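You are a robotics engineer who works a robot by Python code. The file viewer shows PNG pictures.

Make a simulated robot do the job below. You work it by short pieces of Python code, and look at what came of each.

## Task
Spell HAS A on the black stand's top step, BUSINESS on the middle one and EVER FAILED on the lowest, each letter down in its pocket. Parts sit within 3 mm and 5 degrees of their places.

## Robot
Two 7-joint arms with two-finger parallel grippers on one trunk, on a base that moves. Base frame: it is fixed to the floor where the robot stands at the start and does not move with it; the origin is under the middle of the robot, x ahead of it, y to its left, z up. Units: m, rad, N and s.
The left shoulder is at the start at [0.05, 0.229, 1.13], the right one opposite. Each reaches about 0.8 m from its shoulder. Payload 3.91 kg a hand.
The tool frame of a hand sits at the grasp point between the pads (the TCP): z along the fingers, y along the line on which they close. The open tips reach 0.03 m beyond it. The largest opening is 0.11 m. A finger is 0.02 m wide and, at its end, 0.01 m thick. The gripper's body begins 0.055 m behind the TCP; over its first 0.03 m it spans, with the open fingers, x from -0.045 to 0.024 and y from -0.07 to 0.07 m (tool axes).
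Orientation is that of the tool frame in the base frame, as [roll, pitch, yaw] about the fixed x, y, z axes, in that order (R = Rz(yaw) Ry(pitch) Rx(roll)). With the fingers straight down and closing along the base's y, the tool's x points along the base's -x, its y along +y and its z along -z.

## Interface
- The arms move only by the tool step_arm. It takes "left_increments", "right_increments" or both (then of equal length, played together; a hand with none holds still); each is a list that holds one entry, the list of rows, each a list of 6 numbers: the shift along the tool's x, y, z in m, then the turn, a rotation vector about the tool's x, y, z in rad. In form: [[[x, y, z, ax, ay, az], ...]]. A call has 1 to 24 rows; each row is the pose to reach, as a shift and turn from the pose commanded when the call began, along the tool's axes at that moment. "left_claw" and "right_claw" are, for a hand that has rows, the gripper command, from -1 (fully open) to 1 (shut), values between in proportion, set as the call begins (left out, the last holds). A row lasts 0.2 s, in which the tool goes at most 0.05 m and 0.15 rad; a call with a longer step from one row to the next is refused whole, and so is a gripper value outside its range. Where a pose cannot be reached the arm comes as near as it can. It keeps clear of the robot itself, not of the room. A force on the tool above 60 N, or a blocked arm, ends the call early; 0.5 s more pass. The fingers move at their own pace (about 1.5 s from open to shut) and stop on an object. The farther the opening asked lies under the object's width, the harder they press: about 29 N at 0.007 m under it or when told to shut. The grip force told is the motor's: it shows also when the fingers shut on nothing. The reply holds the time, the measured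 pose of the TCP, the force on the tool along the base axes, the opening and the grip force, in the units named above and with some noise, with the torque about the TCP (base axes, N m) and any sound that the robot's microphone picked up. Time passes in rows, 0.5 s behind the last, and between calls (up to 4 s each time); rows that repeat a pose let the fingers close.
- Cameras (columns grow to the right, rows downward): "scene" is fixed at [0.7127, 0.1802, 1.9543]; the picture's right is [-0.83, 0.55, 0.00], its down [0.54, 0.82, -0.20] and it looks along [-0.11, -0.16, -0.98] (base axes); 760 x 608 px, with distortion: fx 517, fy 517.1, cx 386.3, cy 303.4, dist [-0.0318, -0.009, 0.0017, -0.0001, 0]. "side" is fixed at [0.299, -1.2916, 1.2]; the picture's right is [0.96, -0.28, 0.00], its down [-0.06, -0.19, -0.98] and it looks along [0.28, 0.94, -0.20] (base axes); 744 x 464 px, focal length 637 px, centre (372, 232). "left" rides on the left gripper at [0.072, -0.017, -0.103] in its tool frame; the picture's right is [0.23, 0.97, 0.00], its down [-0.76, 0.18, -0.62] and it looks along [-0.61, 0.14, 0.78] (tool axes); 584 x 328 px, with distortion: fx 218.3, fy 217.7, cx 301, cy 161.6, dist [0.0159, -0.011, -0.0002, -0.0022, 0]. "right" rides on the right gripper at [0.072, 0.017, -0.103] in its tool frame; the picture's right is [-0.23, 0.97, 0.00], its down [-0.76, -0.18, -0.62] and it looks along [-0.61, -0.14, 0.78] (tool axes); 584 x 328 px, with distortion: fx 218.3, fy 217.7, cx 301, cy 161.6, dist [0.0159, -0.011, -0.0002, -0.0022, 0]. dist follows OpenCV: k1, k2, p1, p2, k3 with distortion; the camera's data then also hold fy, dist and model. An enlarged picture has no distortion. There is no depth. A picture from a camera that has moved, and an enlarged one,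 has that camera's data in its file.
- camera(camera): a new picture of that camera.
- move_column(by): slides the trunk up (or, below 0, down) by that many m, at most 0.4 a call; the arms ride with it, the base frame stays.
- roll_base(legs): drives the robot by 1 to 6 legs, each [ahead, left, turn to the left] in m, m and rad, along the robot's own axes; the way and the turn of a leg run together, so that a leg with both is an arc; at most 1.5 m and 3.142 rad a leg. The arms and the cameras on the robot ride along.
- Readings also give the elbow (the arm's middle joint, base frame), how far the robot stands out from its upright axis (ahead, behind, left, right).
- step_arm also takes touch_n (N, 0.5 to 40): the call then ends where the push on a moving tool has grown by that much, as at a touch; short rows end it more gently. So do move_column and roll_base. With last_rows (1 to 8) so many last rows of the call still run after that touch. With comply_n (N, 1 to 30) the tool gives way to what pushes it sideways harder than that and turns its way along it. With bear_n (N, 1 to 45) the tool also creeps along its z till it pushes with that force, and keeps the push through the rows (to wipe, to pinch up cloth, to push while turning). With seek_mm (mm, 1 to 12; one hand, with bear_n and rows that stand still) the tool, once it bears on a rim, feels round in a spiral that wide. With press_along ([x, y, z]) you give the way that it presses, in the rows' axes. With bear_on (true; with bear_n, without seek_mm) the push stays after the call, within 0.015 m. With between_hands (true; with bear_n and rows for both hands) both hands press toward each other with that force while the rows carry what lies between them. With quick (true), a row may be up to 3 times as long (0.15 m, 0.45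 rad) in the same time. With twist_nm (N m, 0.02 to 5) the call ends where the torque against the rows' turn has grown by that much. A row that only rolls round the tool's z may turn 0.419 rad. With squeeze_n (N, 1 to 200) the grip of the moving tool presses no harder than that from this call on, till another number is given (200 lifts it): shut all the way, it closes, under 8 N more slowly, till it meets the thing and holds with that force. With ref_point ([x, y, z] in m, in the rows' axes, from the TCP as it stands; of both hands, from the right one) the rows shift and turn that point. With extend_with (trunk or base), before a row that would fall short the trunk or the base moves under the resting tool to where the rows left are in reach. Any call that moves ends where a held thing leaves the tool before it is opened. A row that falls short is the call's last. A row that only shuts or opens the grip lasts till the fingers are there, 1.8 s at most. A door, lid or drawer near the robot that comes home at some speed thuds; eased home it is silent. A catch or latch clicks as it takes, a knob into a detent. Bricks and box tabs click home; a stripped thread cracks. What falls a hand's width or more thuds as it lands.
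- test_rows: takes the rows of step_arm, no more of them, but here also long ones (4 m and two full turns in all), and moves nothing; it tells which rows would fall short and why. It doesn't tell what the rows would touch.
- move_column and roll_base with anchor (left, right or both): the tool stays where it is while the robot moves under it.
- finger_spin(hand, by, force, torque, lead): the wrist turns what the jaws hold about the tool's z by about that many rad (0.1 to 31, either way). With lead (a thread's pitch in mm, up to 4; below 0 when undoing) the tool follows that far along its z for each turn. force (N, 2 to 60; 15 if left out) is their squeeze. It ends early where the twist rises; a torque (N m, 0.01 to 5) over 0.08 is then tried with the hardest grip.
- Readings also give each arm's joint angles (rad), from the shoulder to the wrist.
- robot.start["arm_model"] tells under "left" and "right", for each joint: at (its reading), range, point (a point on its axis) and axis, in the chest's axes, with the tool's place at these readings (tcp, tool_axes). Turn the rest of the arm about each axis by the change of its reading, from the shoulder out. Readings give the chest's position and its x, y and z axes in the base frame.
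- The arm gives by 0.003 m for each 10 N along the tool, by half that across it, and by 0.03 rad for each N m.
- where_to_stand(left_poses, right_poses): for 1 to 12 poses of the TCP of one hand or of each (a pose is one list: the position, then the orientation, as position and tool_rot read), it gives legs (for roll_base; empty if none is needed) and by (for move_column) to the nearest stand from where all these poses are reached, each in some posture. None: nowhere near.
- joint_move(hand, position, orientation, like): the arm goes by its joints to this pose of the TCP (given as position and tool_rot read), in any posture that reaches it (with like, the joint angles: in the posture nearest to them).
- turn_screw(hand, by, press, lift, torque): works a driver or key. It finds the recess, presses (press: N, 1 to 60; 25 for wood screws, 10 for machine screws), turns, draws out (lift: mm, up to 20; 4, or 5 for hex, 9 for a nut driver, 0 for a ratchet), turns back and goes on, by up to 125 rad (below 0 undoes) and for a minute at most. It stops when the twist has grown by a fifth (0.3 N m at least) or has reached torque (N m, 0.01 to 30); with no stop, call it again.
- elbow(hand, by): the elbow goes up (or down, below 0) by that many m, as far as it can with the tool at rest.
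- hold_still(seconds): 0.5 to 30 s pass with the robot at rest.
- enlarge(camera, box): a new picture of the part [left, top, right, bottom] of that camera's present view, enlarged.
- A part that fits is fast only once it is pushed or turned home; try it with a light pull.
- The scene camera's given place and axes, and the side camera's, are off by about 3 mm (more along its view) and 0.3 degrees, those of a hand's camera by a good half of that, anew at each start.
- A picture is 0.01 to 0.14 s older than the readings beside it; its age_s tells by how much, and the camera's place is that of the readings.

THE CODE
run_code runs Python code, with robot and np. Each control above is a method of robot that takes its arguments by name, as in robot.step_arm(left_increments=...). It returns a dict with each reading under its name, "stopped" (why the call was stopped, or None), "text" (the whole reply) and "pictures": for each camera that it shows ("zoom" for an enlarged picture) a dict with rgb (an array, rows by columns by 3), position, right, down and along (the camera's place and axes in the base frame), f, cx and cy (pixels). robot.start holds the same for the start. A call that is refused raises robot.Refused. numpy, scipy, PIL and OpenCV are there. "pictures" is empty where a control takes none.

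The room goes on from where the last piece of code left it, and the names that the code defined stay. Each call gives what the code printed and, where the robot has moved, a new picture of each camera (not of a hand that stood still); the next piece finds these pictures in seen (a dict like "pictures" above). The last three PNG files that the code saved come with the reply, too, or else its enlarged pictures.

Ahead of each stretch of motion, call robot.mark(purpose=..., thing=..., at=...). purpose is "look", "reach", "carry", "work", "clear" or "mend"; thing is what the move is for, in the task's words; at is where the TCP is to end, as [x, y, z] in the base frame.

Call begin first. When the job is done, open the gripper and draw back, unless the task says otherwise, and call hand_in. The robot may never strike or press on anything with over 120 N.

Request:
begin()

```text
The code runs in /workdir/runs/start0.
clock: 0.0
left_position: [0.4057, 0.094, 1.0951]
left_tool_rot: [3.141, 0.002, -3.142]
left_wrist_force: [0.1, 0.2, 0.2]
left_moment: [-0.01, 0.01, -0.01]
left_width: 0.11
left_grasp_force: 0.1
left_joint angles: [1.74, 0.517, -1.272, 1.799, -1.328, 1.902, -1.794]
left_elbow: [0.3226, 0.3664, 1.1824]
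right_position: [0.3773, -0.2989, 1.0562]
right_tool_rot: [-3.141, 0.0, 3.14]
right_wrist_force: [0.6, 0.3, 0.3]
right_moment: [0.01, 0.01, -0.02]
right_width: 0.1098
right_grasp_force: 0.1
right_joint angles: [1.396, 1.126, -0.958, 2.039, -1.426, 2.011, -2.218]
right_elbow: [0.1987, -0.502, 1.1149]
trunk travel left (down, up): [-0.35, 0.153]
robot x, y, heading: [0.0038, 0.0007, 0.004]
stands out: [0.451, 0.295, 0.429, 0.572]
chest position: [0.0003, -0.0004, 1.1301]
chest axes: [[1.0, 0.0, 0.0], [0.0, 1.0, 0.0], [0.0, 0.0, 1.0]]
at 0 s; pictures: scene, right, left, side
```

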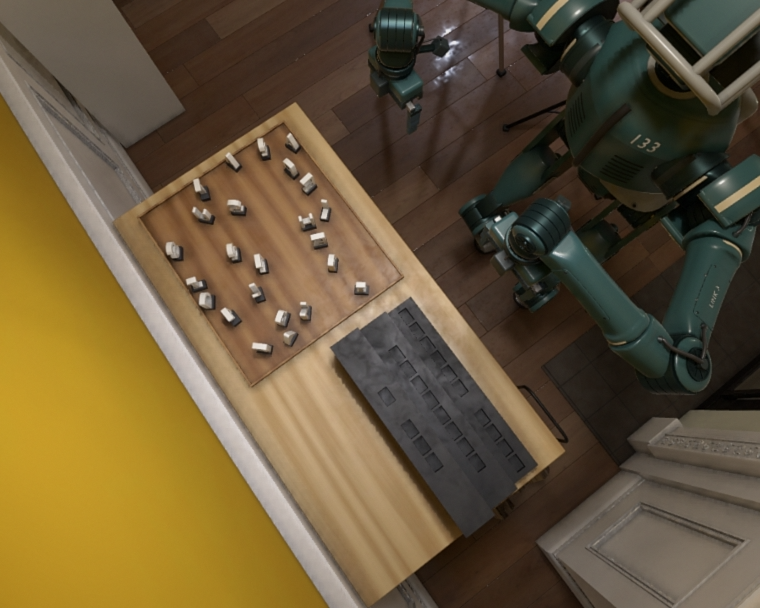

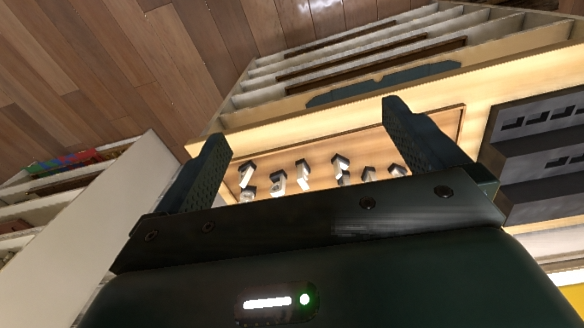

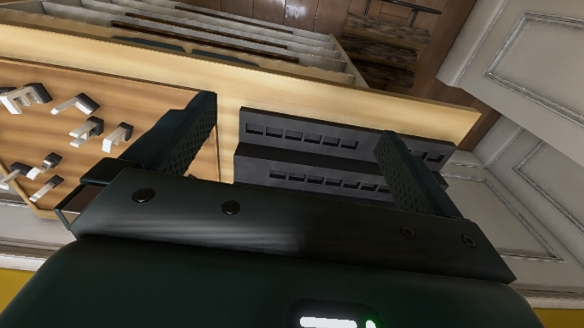

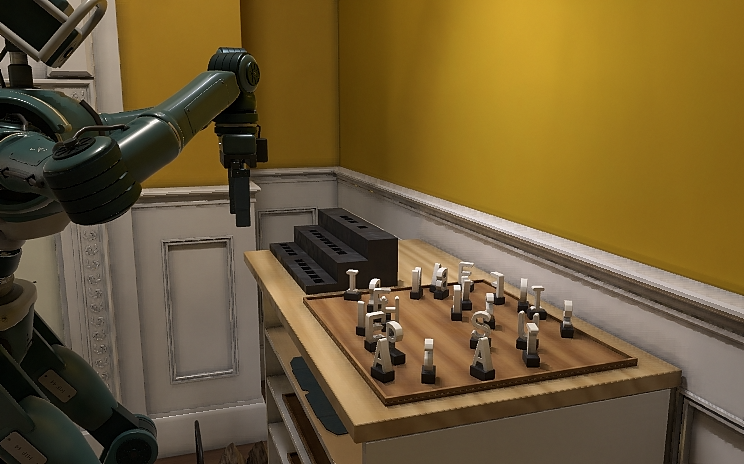

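```python
import numpy as np, cv2, json
from PIL import Image
print(robot.start.keys())
for k,v in robot.start['pictures'].items():
    print(k,{a:(b if a!='rgb' else b.shape) for a,b in v.items()})
print(json.dumps(robot.start['arm_model'],default=str))
z=robot.enlarge(camera='side',box=[330,245,600,400])
print(z['text'])
print({a:(b if a!='rgb' else b.shape) for a,b in z['pictures']['zoom'].items()})
z2=robot.enlarge(camera='scene',box=[130,110,410,390])
z3=robot.enlarge(camera='scene',box=[315,285,555,545])
```

```text
dict_keys(['stopped', 'text', 'clock', 'left_position', 'left_tool_rot', 'left_wrist_force', 'left_moment', 'left_width', 'left_grasp_force', 'left_joint angles', 'left_elbow', 'right_position', 'right_tool_rot', 'right_wrist_force', 'right_moment', 'right_width', 'right_grasp_force', 'right_joint angles', 'right_elbow', 'trunk travel left (down, up)', 'robot x, y, heading', 'stands out', 'chest position', 'chest axes', 'pictures', 'arm_model'])
scene {'position': array([0.7127, 0.1802, 1.9543]), 'right': array([-0.8327,  0.5537,  0.    ]), 'down': array([ 0.5427,  0.8163, -0.1979]), 'along': array([-0.1096, -0.1648, -0.9802]), 'f': 517.0, 'cx': 386.3, 'cy': 303.4, 'fy': 517.1, 'dist': array([-0.0318, -0.009 ,  0.0017, -0.0001,  0.    ]), 'model': 'radial', 'age_s': 0.123, 'rgb': (608, 760, 3)}
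right {'position': array([ 0.3058, -0.2806,  1.1588]), 'right': array([ 2.274e-01,  9.738e-01, -1.000e-04]), 'down': array([ 0.7622, -0.1779,  0.6225]), 'along': array([ 0.6062, -0.1417, -0.7826]), 'f': 218.3, 'cx': 301.0, 'cy': 161.6, 'fy': 217.7, 'dist': array([ 0.0159, -0.011 , -0.0002, -0.0022,  0.    ]), 'model': 'radial', 'age_s': 0.122, 'rgb': (328, 584, 3)}
left {'position': array([0.333 , 0.0774, 1.1984]), 'right': array([-2.261e-01,  9.741e-01,  8.000e-04]), 'down': array([0.7608, 0.1761, 0.6245]), 'along': array([ 0.6082,  0.1419, -0.781 ]), 'f': 218.3, 'cx': 301.0, 'cy': 161.6, 'fy': 217.7, 'dist': array([ 0.0159, -0.011 , -0.0002, -0.0022,  0.    ]), 'model': 'radial', 'age_s': 0.132, 'rgb': (328, 584, 3)}
side {'position': array([ 0.299 , -1.2916,  1.2   ]), 'right': array([ 0.9592, -0.2826,  0.    ]), 'down': array([-0.0557, -0.1892, -0.9804]), 'along': array([ 0.277 ,  0.9404, -0.1973]), 'f': 637.4, 'cx': 372.0, 'cy': 232.0, 'age_s': 0.127, 'rgb': (464, 744, 3)}
{"left": {"at": [1.74079, 0.51592, -1.27252, 1.80013, -1.32889, 1.90276, -1.79402], "range": [[-1.15192, 2.96706], [-0.40143, 2.56563], [-2.56563, 2.56563], [0.03491, 2.51327], [-2.86234, 2.86234], [-2.00713, 2.00713], [-3.00197, 3.00197]], "point": [[0.05, 0.1646, 0.0], [0.05, 0.229, 0.0], [0.1297, 0.2749, 0.0137], [0.3241, 0.3653, 0.053], [0.3627, 0.2826, 0.0889], [0.4054, 0.0946, 0.1555], [0.4055, 0.0946, 0.1005]], "axis": [[0.0, -1.0, 0.0], [-0.1692, 0.0, 0.9856], [-0.8573, -0.4933, -0.1472], [0.3046, -0.2556, -0.9175], [-0.2093, 0.9218, -0.3263], [0.9751, 0.2217, 0.0009], [-0.001, 0.0003, 1.0]], "slides": [false, false, false, false, false, false, false], "tcp": [0.4056, 0.0945, -0.0345], "tool_axes": [[-1.0, -0.0003, -0.001], [-0.0003, 1.0, -0.0003], [0.001, -0.0003, -1.0]]}, "right": {"at":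 [1.39591, 1.12521, -0.95731, 2.03889, -1.42541, 2.00992, -2.21831], "range": [[-1.15192, 2.96706], [-0.40143, 2.56563], [-2.56563, 2.56563], [0.03491, 2.51327], [-2.86234, 2.86234], [-2.00713, 2.00713], [-3.00197, 3.00197]], "point": [[0.05, -0.1646, 0.0], [0.05, -0.229, 0.0], [0.0895, -0.3129, -0.007], [0.1981, -0.5017, -0.0145], [0.2656, -0.4453, 0.029], [0.377, -0.2981, 0.1157], [0.377, -0.2981, 0.0607]], "axis": [[0.0, -1.0, 0.0], [-0.1739, 0.0, -0.9848], [0.4245, -0.9023, -0.075], [-0.3693, -0.2481, 0.8956], [0.5463, 0.7216, 0.4252], [-0.7974, 0.6035, 0.0001], [-0.0001, 0.0001, -1.0]], "slides": [false, false, false, false, false, false, false], "tcp": [0.377, -0.2981, -0.0743], "tool_axes": [[-1.0, 0.0004, 0.0001], [0.0004, 1.0, 0.0001], [-0.0001, 0.0001, -1.0]]}}
2.76 times; it has an f, cx and cy of its own
{'position': array([ 0.299 , -1.2916,  1.2   ]), 'right': array([ 0.9592, -0.2826,  0.    ]), 'down': array([-0.0557, -0.1892, -0.9804]), 'along': array([ 0.277 ,  0.9404, -0.1973]), 'f': 1756.4, 'cx': 115.7, 'cy': -17.4, 'age_s': 0.127, 'rgb': (464, 744, 3)}
at 0 s; pictures: 002_zoom.png, 003_zoom.png, 004_zoom.png
```

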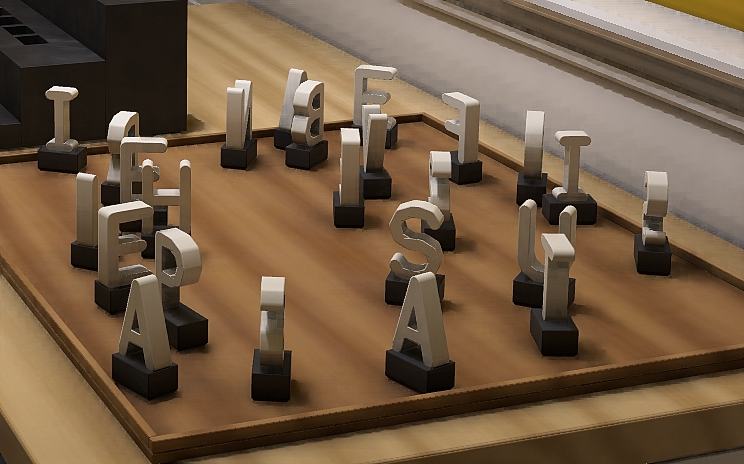

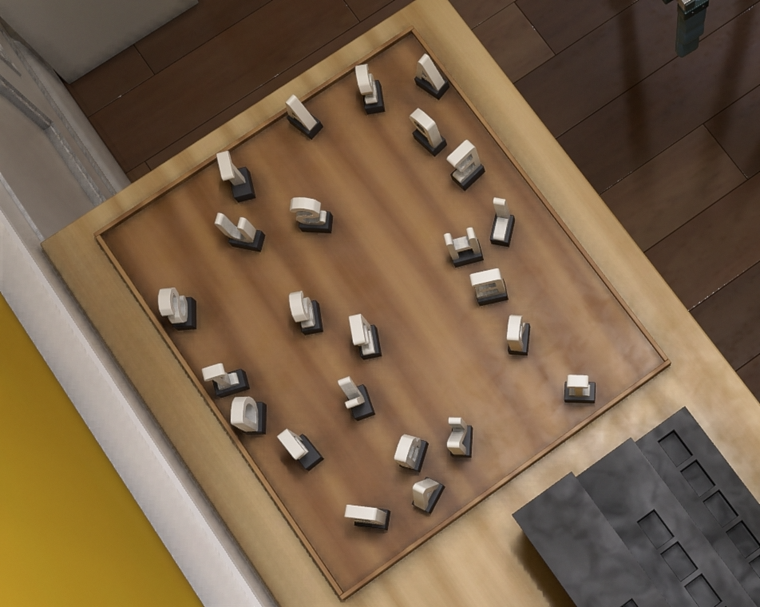

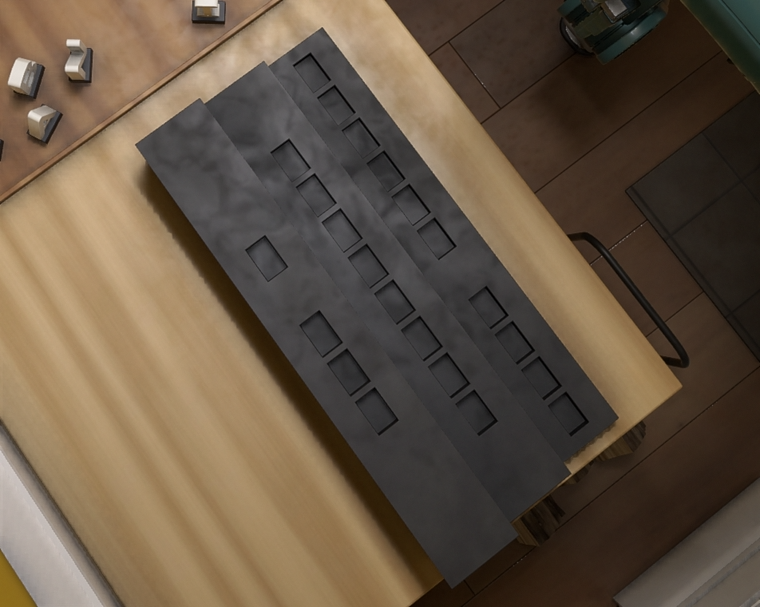

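```python
import os, pickle
S0=robot.start['pictures']
def save(name,img): Image.fromarray(np.clip(img,0,255).astype(np.uint8)).save(name)
def zoom(cam,box):
    return robot.enlarge(camera=cam,box=list(box))['pictures']['zoom']
zA=zoom('side',[335,262,459,340]); zB=zoom('side',[400,255,524,333]); zC=zoom('side',[470,268,594,346])
save('a.png',cv2.resize(zA['rgb'],None,fx=1.6,fy=1.6,interpolation=cv2.INTER_CUBIC))
save('b.png',cv2.resize(zB['rgb'],None,fx=1.6,fy=1.6,interpolation=cv2.INTER_CUBIC))
save('c.png',cv2.resize(zC['rgb'],None,fx=1.6,fy=1.6,interpolation=cv2.INTER_CUBIC))
print({a:(b if a!='rgb' else b.shape) for a,b in zA.items()})
```

```text
{'position': array([ 0.299 , -1.2916,  1.2   ]), 'right': array([ 0.9592, -0.2826,  0.    ]), 'down': array([-0.0557, -0.1892, -0.9804]), 'along': array([ 0.277 ,  0.9404, -0.1973]), 'f': 3791.8, 'cx': 223.3, 'cy': -178.5, 'age_s': 0.127, 'rgb': (464, 744, 3)}
at 0 s; pictures: a.png, b.png, c.png
```

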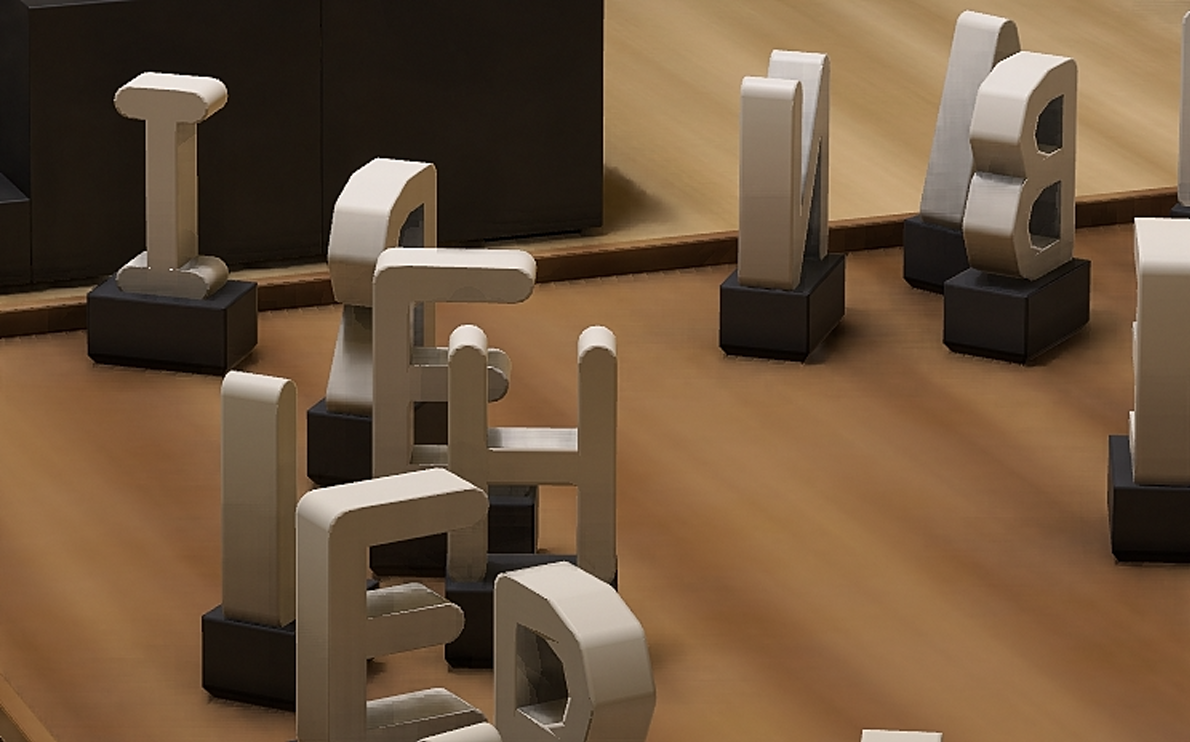

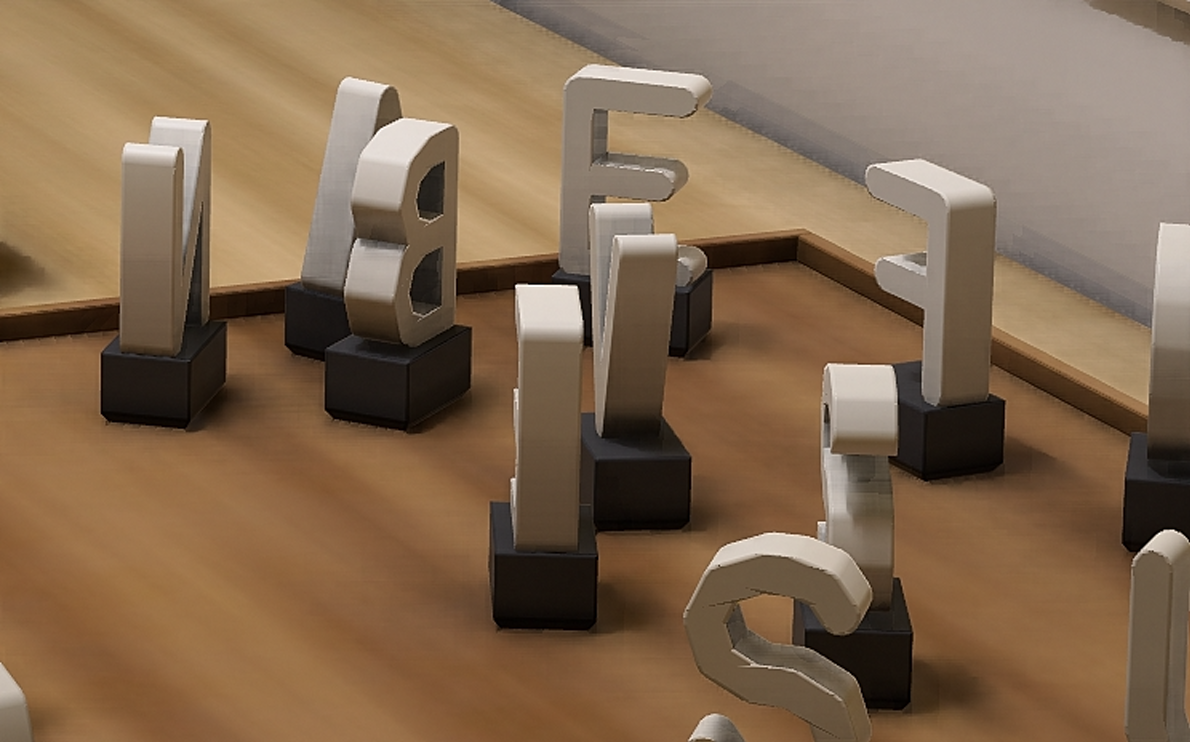

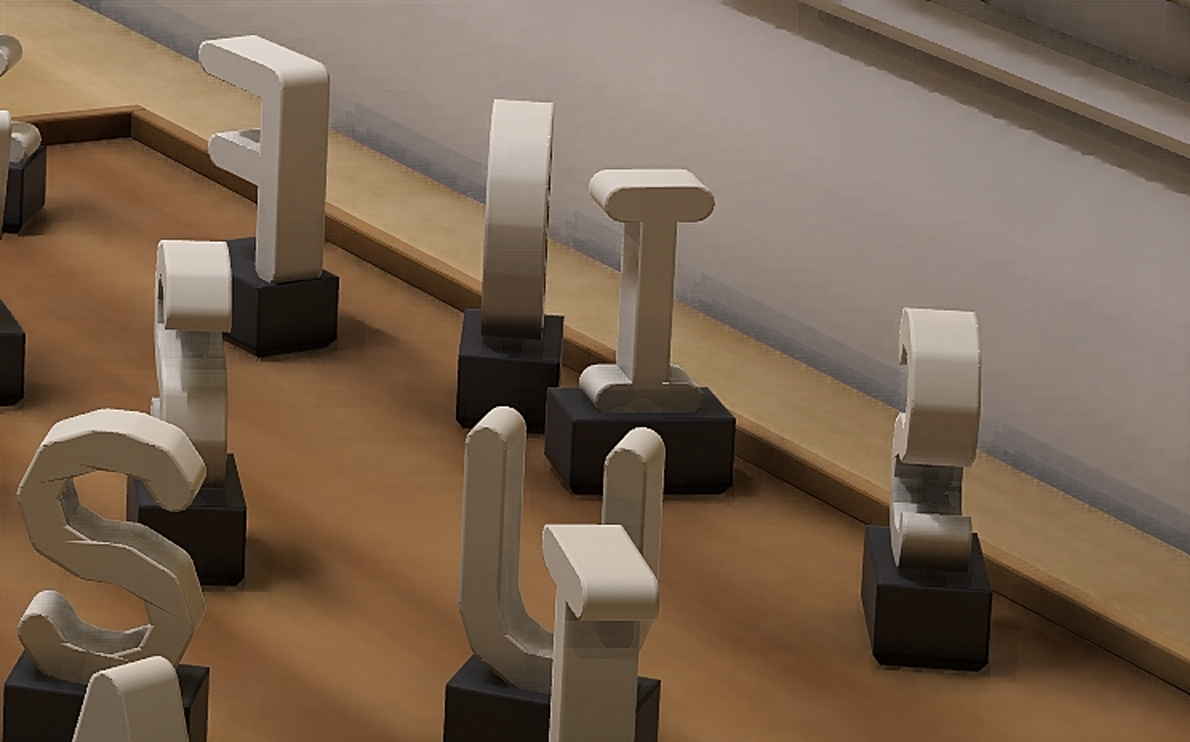

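```python
zD=zoom('side',[345,310,469,388]); zE=zoom('side',[445,305,569,383]); zF=zoom('side',[262,200,422,300])
def up(z,k=1.6): return cv2.resize(z['rgb'],None,fx=k,fy=k,interpolation=cv2.INTER_CUBIC)
save('a.png',up(zD));save('b.png',up(zE));save('c.png',255*(up(zF)/255.)**0.55)
```

```text
at 0 s; pictures: a.png, b.png, c.png
```

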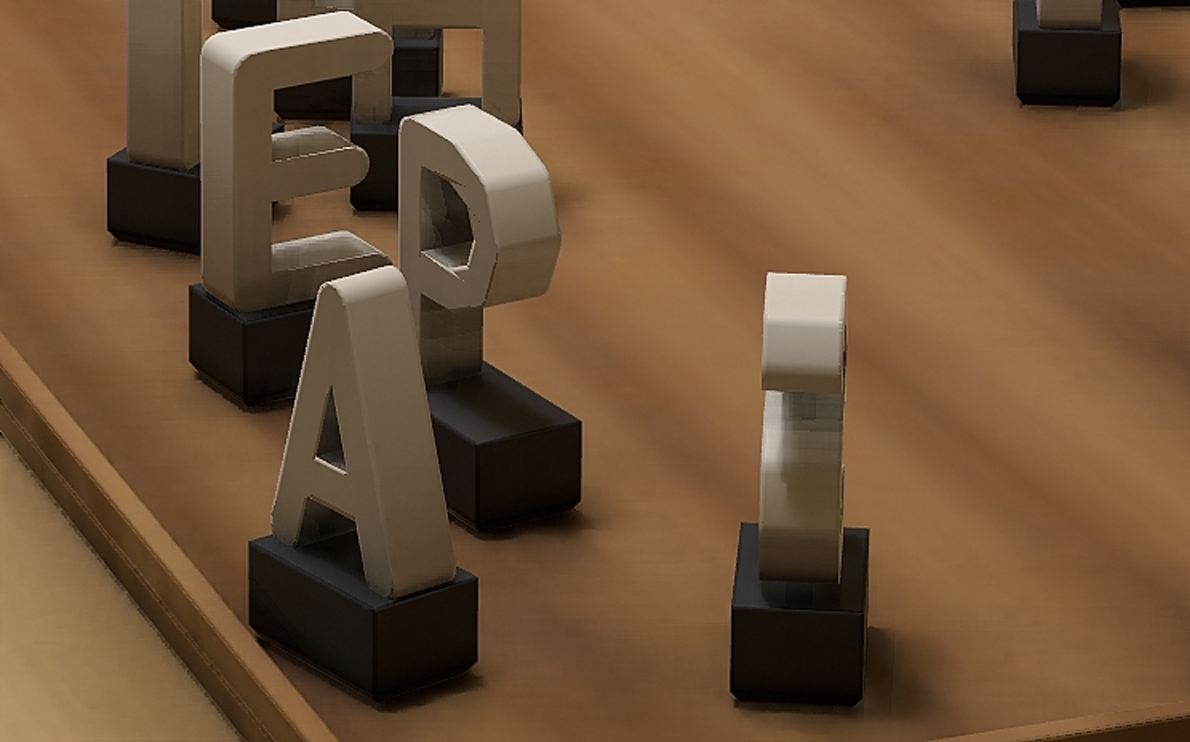

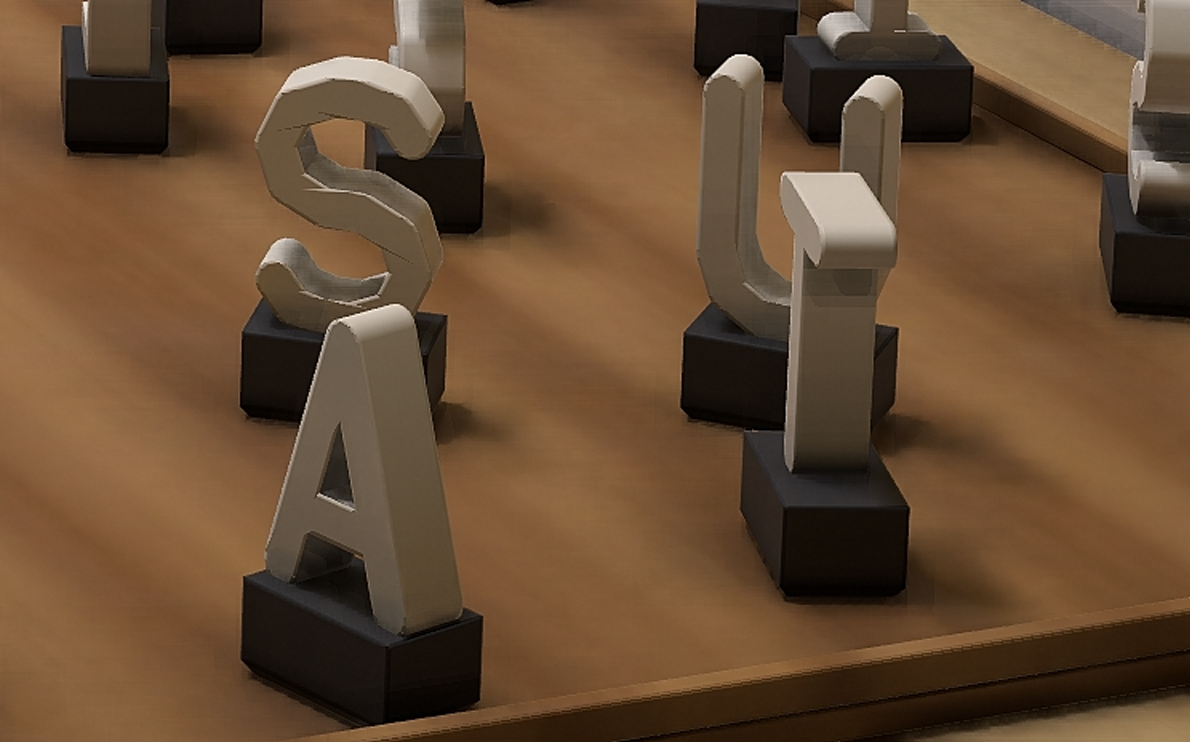

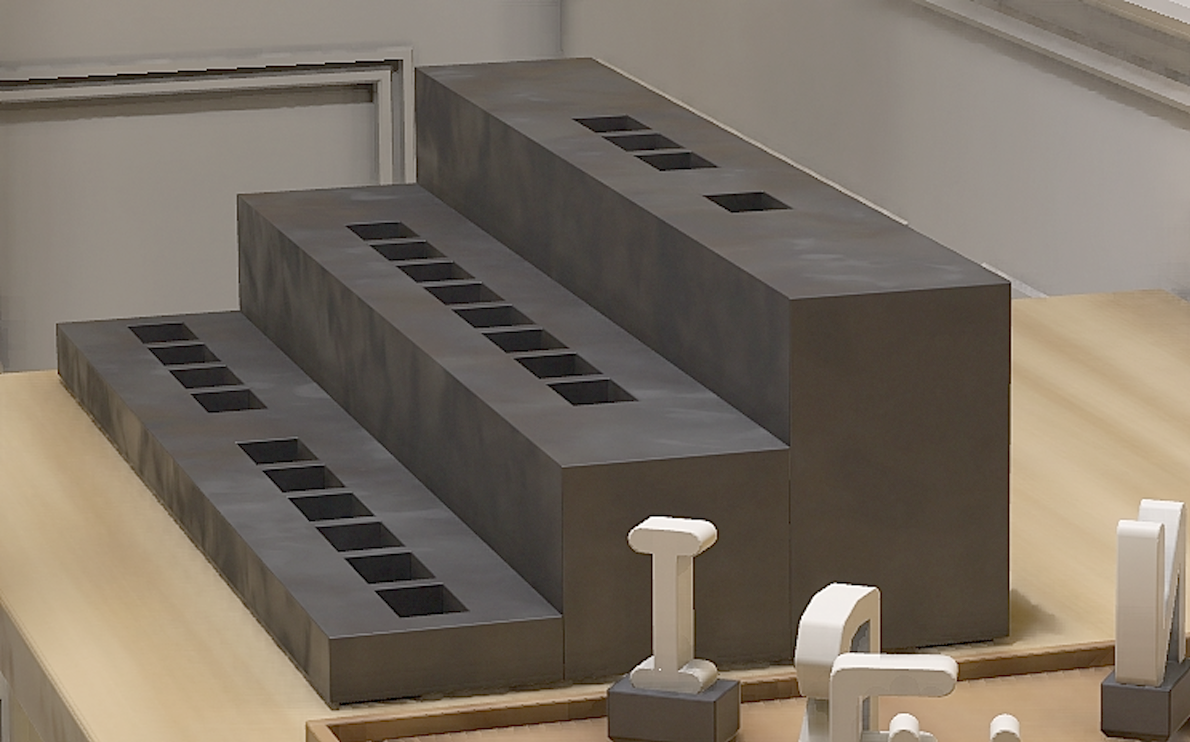

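```python
zG=zoom('scene',[215,122,342,224]); zH=zoom('scene',[155,165,282,267]); zI=zoom('scene',[250,195,377,297]); zJ=zoom('scene',[175,240,302,342]); zK=zoom('scene',[235,270,362,372])
save('a.png',up(zG));save('b.png',up(zH));save('c.png',up(zI))
```

```text
at 0 s; pictures: a.png, b.png, c.png
```

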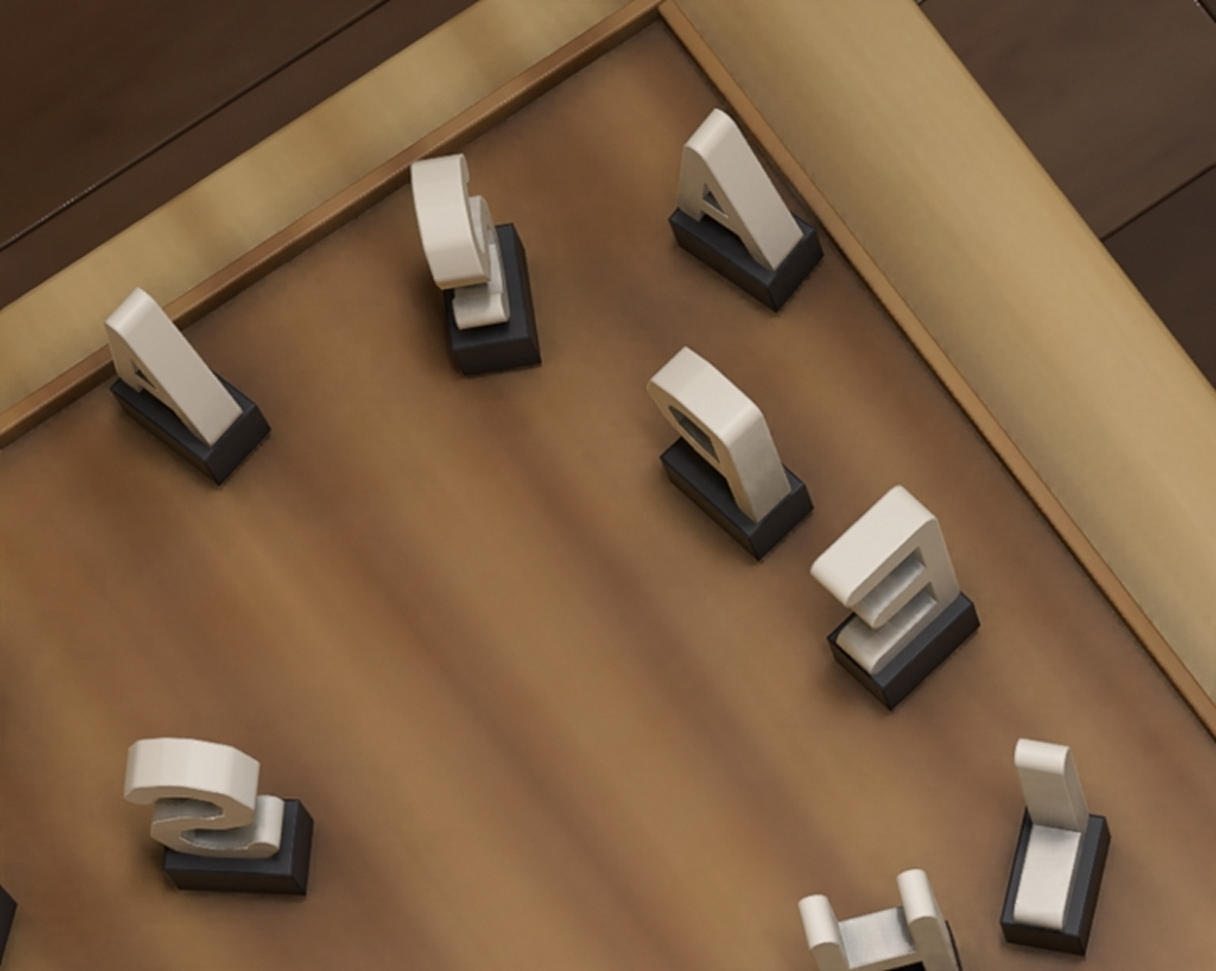

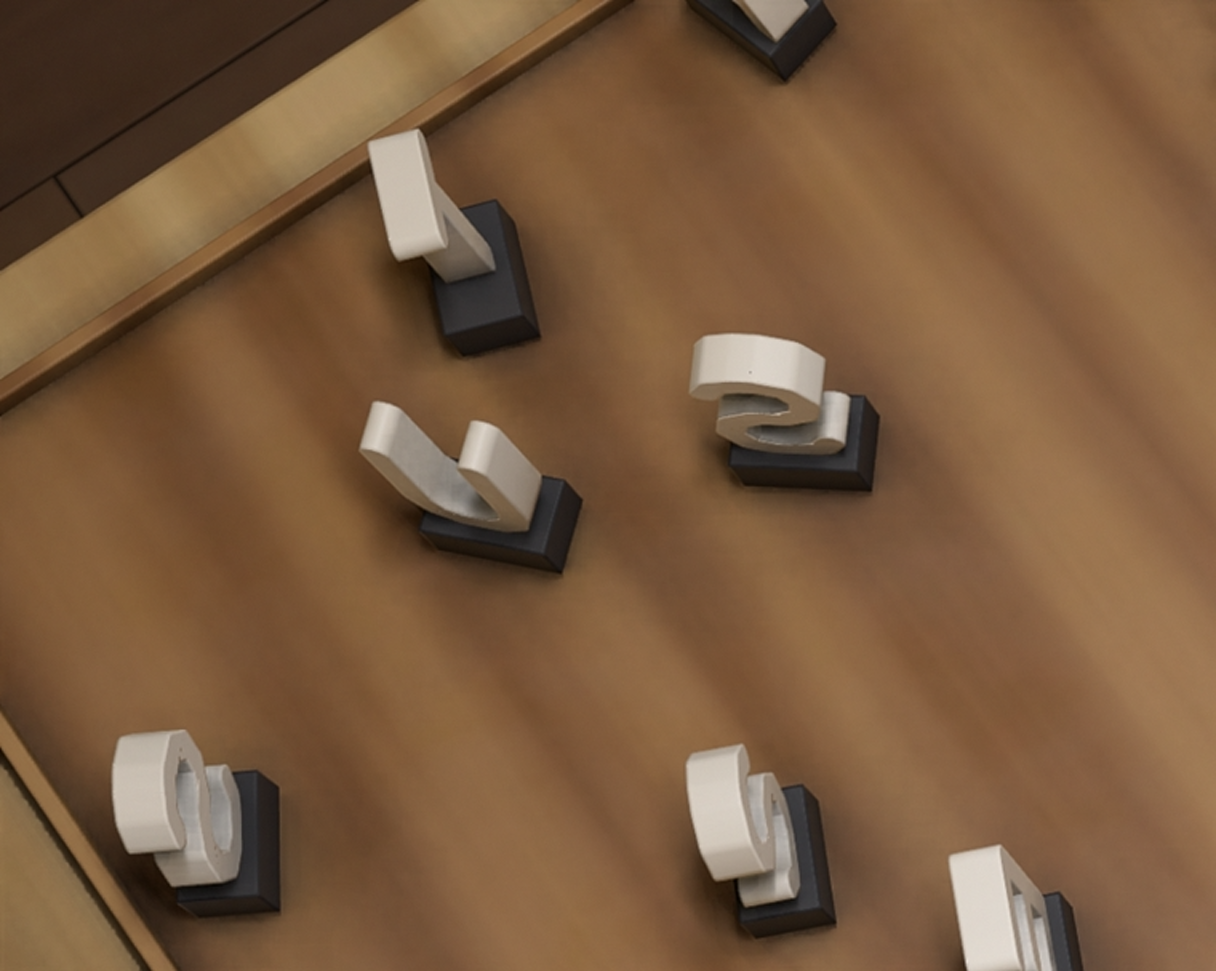

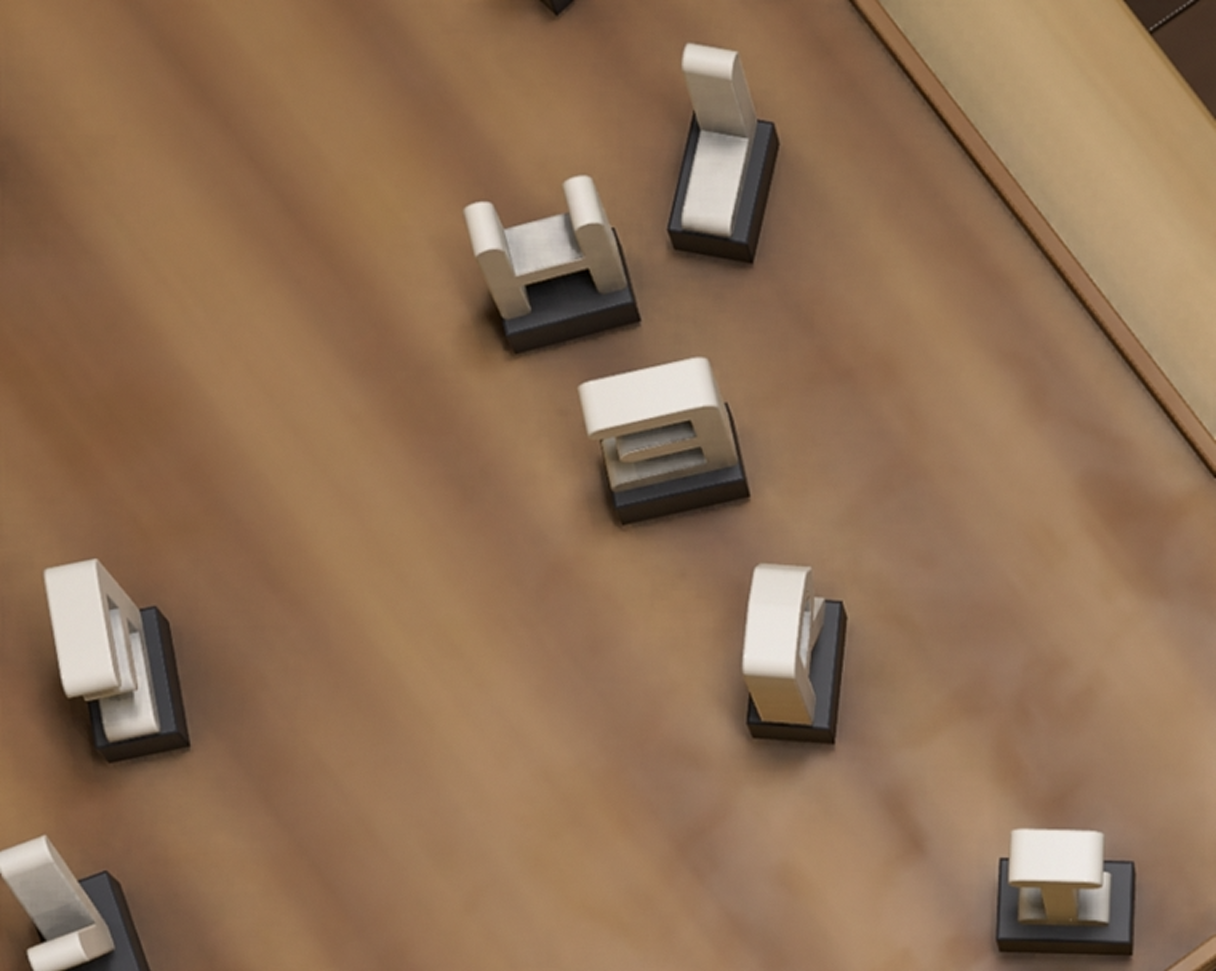

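```python
save('a.png',up(zJ));save('b.png',up(zK))
for z in (zG,zH,zI,zJ,zK,zA,zB,zC,zD,zE,zF): print({a:b for a,b in z.items() if a in('f','cx','cy','fy')}, z['rgb'].shape)
```

```text
{'f': 3024.4, 'cx': 1015.4, 'cy': 1071.8} (607, 760, 3)
{'f': 3029.3, 'cx': 1370.5, 'cy': 820.5} (607, 760, 3)
{'f': 3056.9, 'cx': 812.3, 'cy': 644.2} (607, 760, 3)
{'f': 3056.9, 'cx': 1258.1, 'cy': 378.3} (607, 760, 3)
{'f': 3067.1, 'cx': 902.0, 'cy': 199.3} (607, 760, 3)
{'f': 3791.8, 'cx': 223.3, 'cy': -178.5} (464, 744, 3)
{'f': 3791.8, 'cx': -163.4, 'cy': -136.8} (464, 744, 3)
{'f': 3791.8, 'cx': -579.8, 'cy': -214.2} (464, 744, 3)
{'f': 3791.8, 'cx': 163.8, 'cy': -464.0} (464, 744, 3)
{'f': 3791.8, 'cx': -431.1, 'cy': -434.3} (464, 744, 3)
{'f': 2957.6, 'cx': 511.2, 'cy': 148.5} (464, 744, 3)
at 0 s; pictures: a.png, b.png
```

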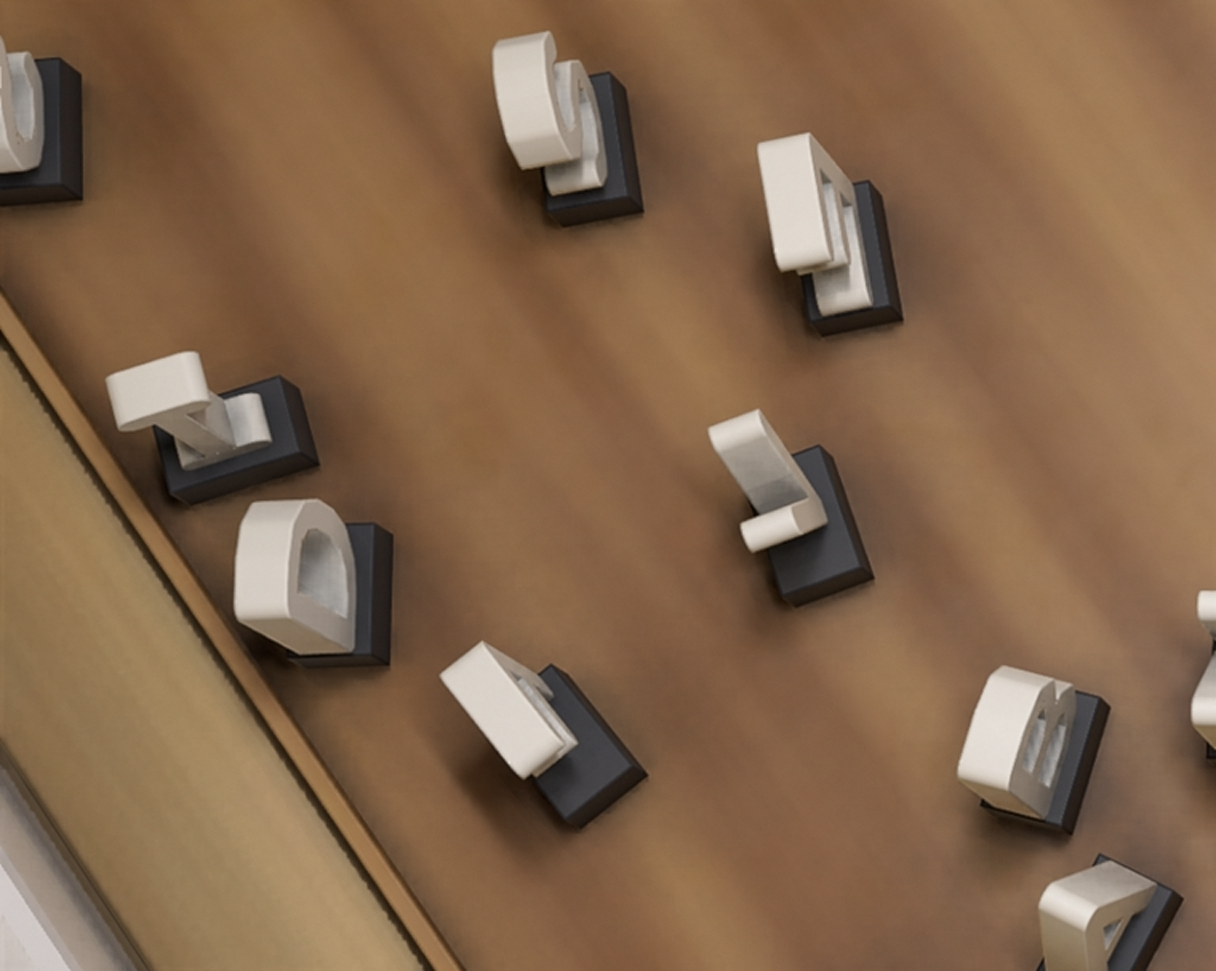

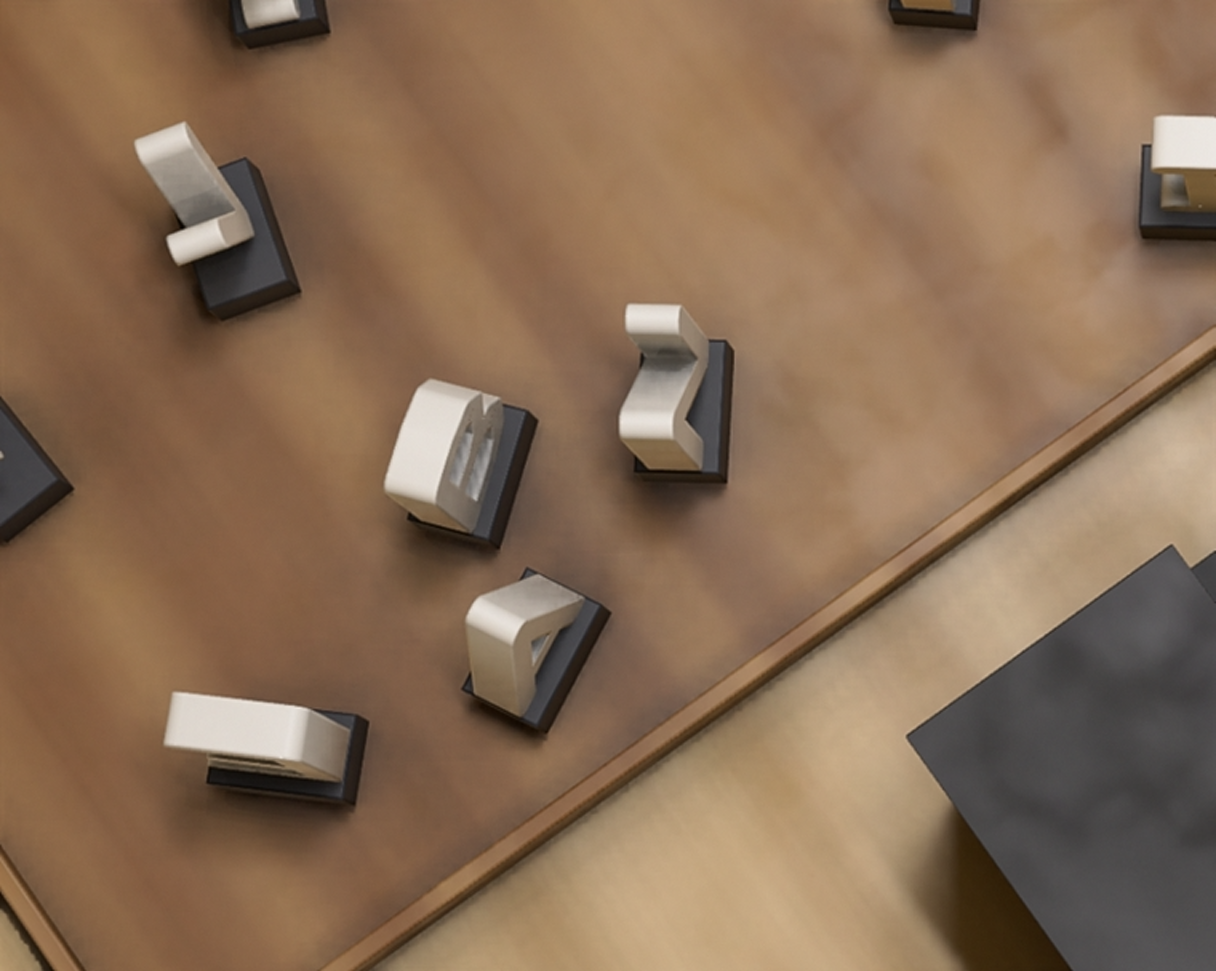

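```python
from scipy.spatial.transform import Rotation as Rot
from scipy.optimize import least_squares
from scipy.ndimage import map_coordinates, gaussian_filter
np.set_printoptions(precision=4,suppress=True,linewidth=160)
def camR(p):
    R=np.array([p['right'],p['down'],p['along']],float)
    U,_,Vt=np.linalg.svd(R); return U@Vt
CORR={'scene':np.zeros(6),'side':np.zeros(6)}
def whichcam(p):
    for k in ('scene','side'):
        if np.linalg.norm(np.array(p['position'])-S0[k]['position'])<1e-3: return k
    return None
def campose(p,corr=None):
    R=camR(p); c=np.array(p['position'],float)
    if corr is None:
        k=whichcam(p); corr=CORR[k] if k else np.zeros(6)
    return Rot.from_rotvec(corr[3:]).as_matrix()@R, c+R.T@corr[:3]
def proj(p,X,corr=None):
    R,c=campose(p,corr); Y=(np.atleast_2d(X)-c)@R.T
    x=Y[:,0]/Y[:,2]; y=Y[:,1]/Y[:,2]
    if 'dist' in p:
        k1,k2,p1,p2,k3=p['dist']; r2=x*x+y*y; s=1+k1*r2+k2*r2*r2+k3*r2**3
        x,y=x*s+2*p1*x*y+p2*(r2+2*x*x), y*s+p1*(r2+2*y*y)+2*p2*x*y
    return np.c_[p['f']*x+p['cx'],p.get('fy',p['f'])*y+p['cy']]
def ray(p,uv,corr=None):
    R,c=campose(p,corr)
    x=np.array([(uv[0]-p['cx'])/p['f'],(uv[1]-p['cy'])/p.get('fy',p['f'])])
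    if 'dist' in p:
        x=cv2.undistortPoints(x.reshape(1,1,2),np.eye(3),np.array(p['dist'])).ravel()
    d=R.T@np.array([x[0],x[1],1.]); return c,d/np.linalg.norm(d)
def tri(obs):
    A=np.zeros((3,3));b=np.zeros(3);rs=[ray(p,uv) for p,uv in obs]
    for c,d in rs:
        M=np.eye(3)-np.outer(d,d);A+=M;b+=M@c
    X=np.linalg.solve(A,b); return X,[np.linalg.norm(np.cross(X-c,d)) for c,d in rs]
def onz(p,uv,z):
    c,d=ray(p,uv); return c+d*(z-c[2])/d[2]
z3p=z3['pictures']['zoom']; z2p=z2['pictures']['zoom']
pairs=[((323,28),(330,638)),((618,418),(56,323)),((264,62),(562,467)),((570,473),(238,194)),((201,99),(790,299)),((135,145),(1011,283)),((517,538),(415,67)),((451,588),(593,57))]
for a,b in pairs:
    X,e=tri([(z3p,a),(zF,np.array(b)/1.6)]); print(X,np.round(e,4))
# I foot
for a,b in [((1134,863),(87,300)),((1130,938),(128,276)),((999,859),(226,308))]:
    X,e=tri([(zI,np.array(a)/1.6),(zA,np.array(b)/1.6)]); print(X,np.round(e,4))
```

```text
[0.5332 0.0074 0.8186] [0.002 0.002]
[0.5134 0.457  0.8179] [0.002 0.002]
[0.6035 0.0106 0.8634] [0.0015 0.0015]
[0.5837 0.4596 0.863 ] [0.0021 0.0021]
[0.6732 0.0143 0.9083] [0.0019 0.0019]
[0.743  0.0166 0.9084] [0.0013 0.0013]
[0.6548 0.4652 0.9073] [0.0012 0.0012]
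[0.7236 0.466  0.9079] [0.0025 0.0025]
[ 0.5974 -0.0671  0.8178] [0.0015 0.0015]
[ 0.6092 -0.0525  0.818 ] [0.0025 0.0025]
[ 0.6236 -0.0855  0.8191] [0.0013 0.0013]
at 0 s; pictures: none, as the robot has not moved
```

```python
zS1=zoom('scene',[325,290,452,392]); zS2=zoom('scene',[350,370,477,472]); zS3=zoom('scene',[420,370,547,472]); zS4=zoom('scene',[415,440,542,542])
zT1=zoom('side',[262,225,386,303]); zT2=zoom('side',[285,200,409,278])
g=lambda im,gm=0.55: 255*(np.asarray(im,float)/255.)**gm
save('a.png',g(up(zS1)));save('b.png',g(up(zS2)));save('c.png',g(up(zT1)))
```

```text
at 0 s; pictures: a.png, b.png, c.png
```

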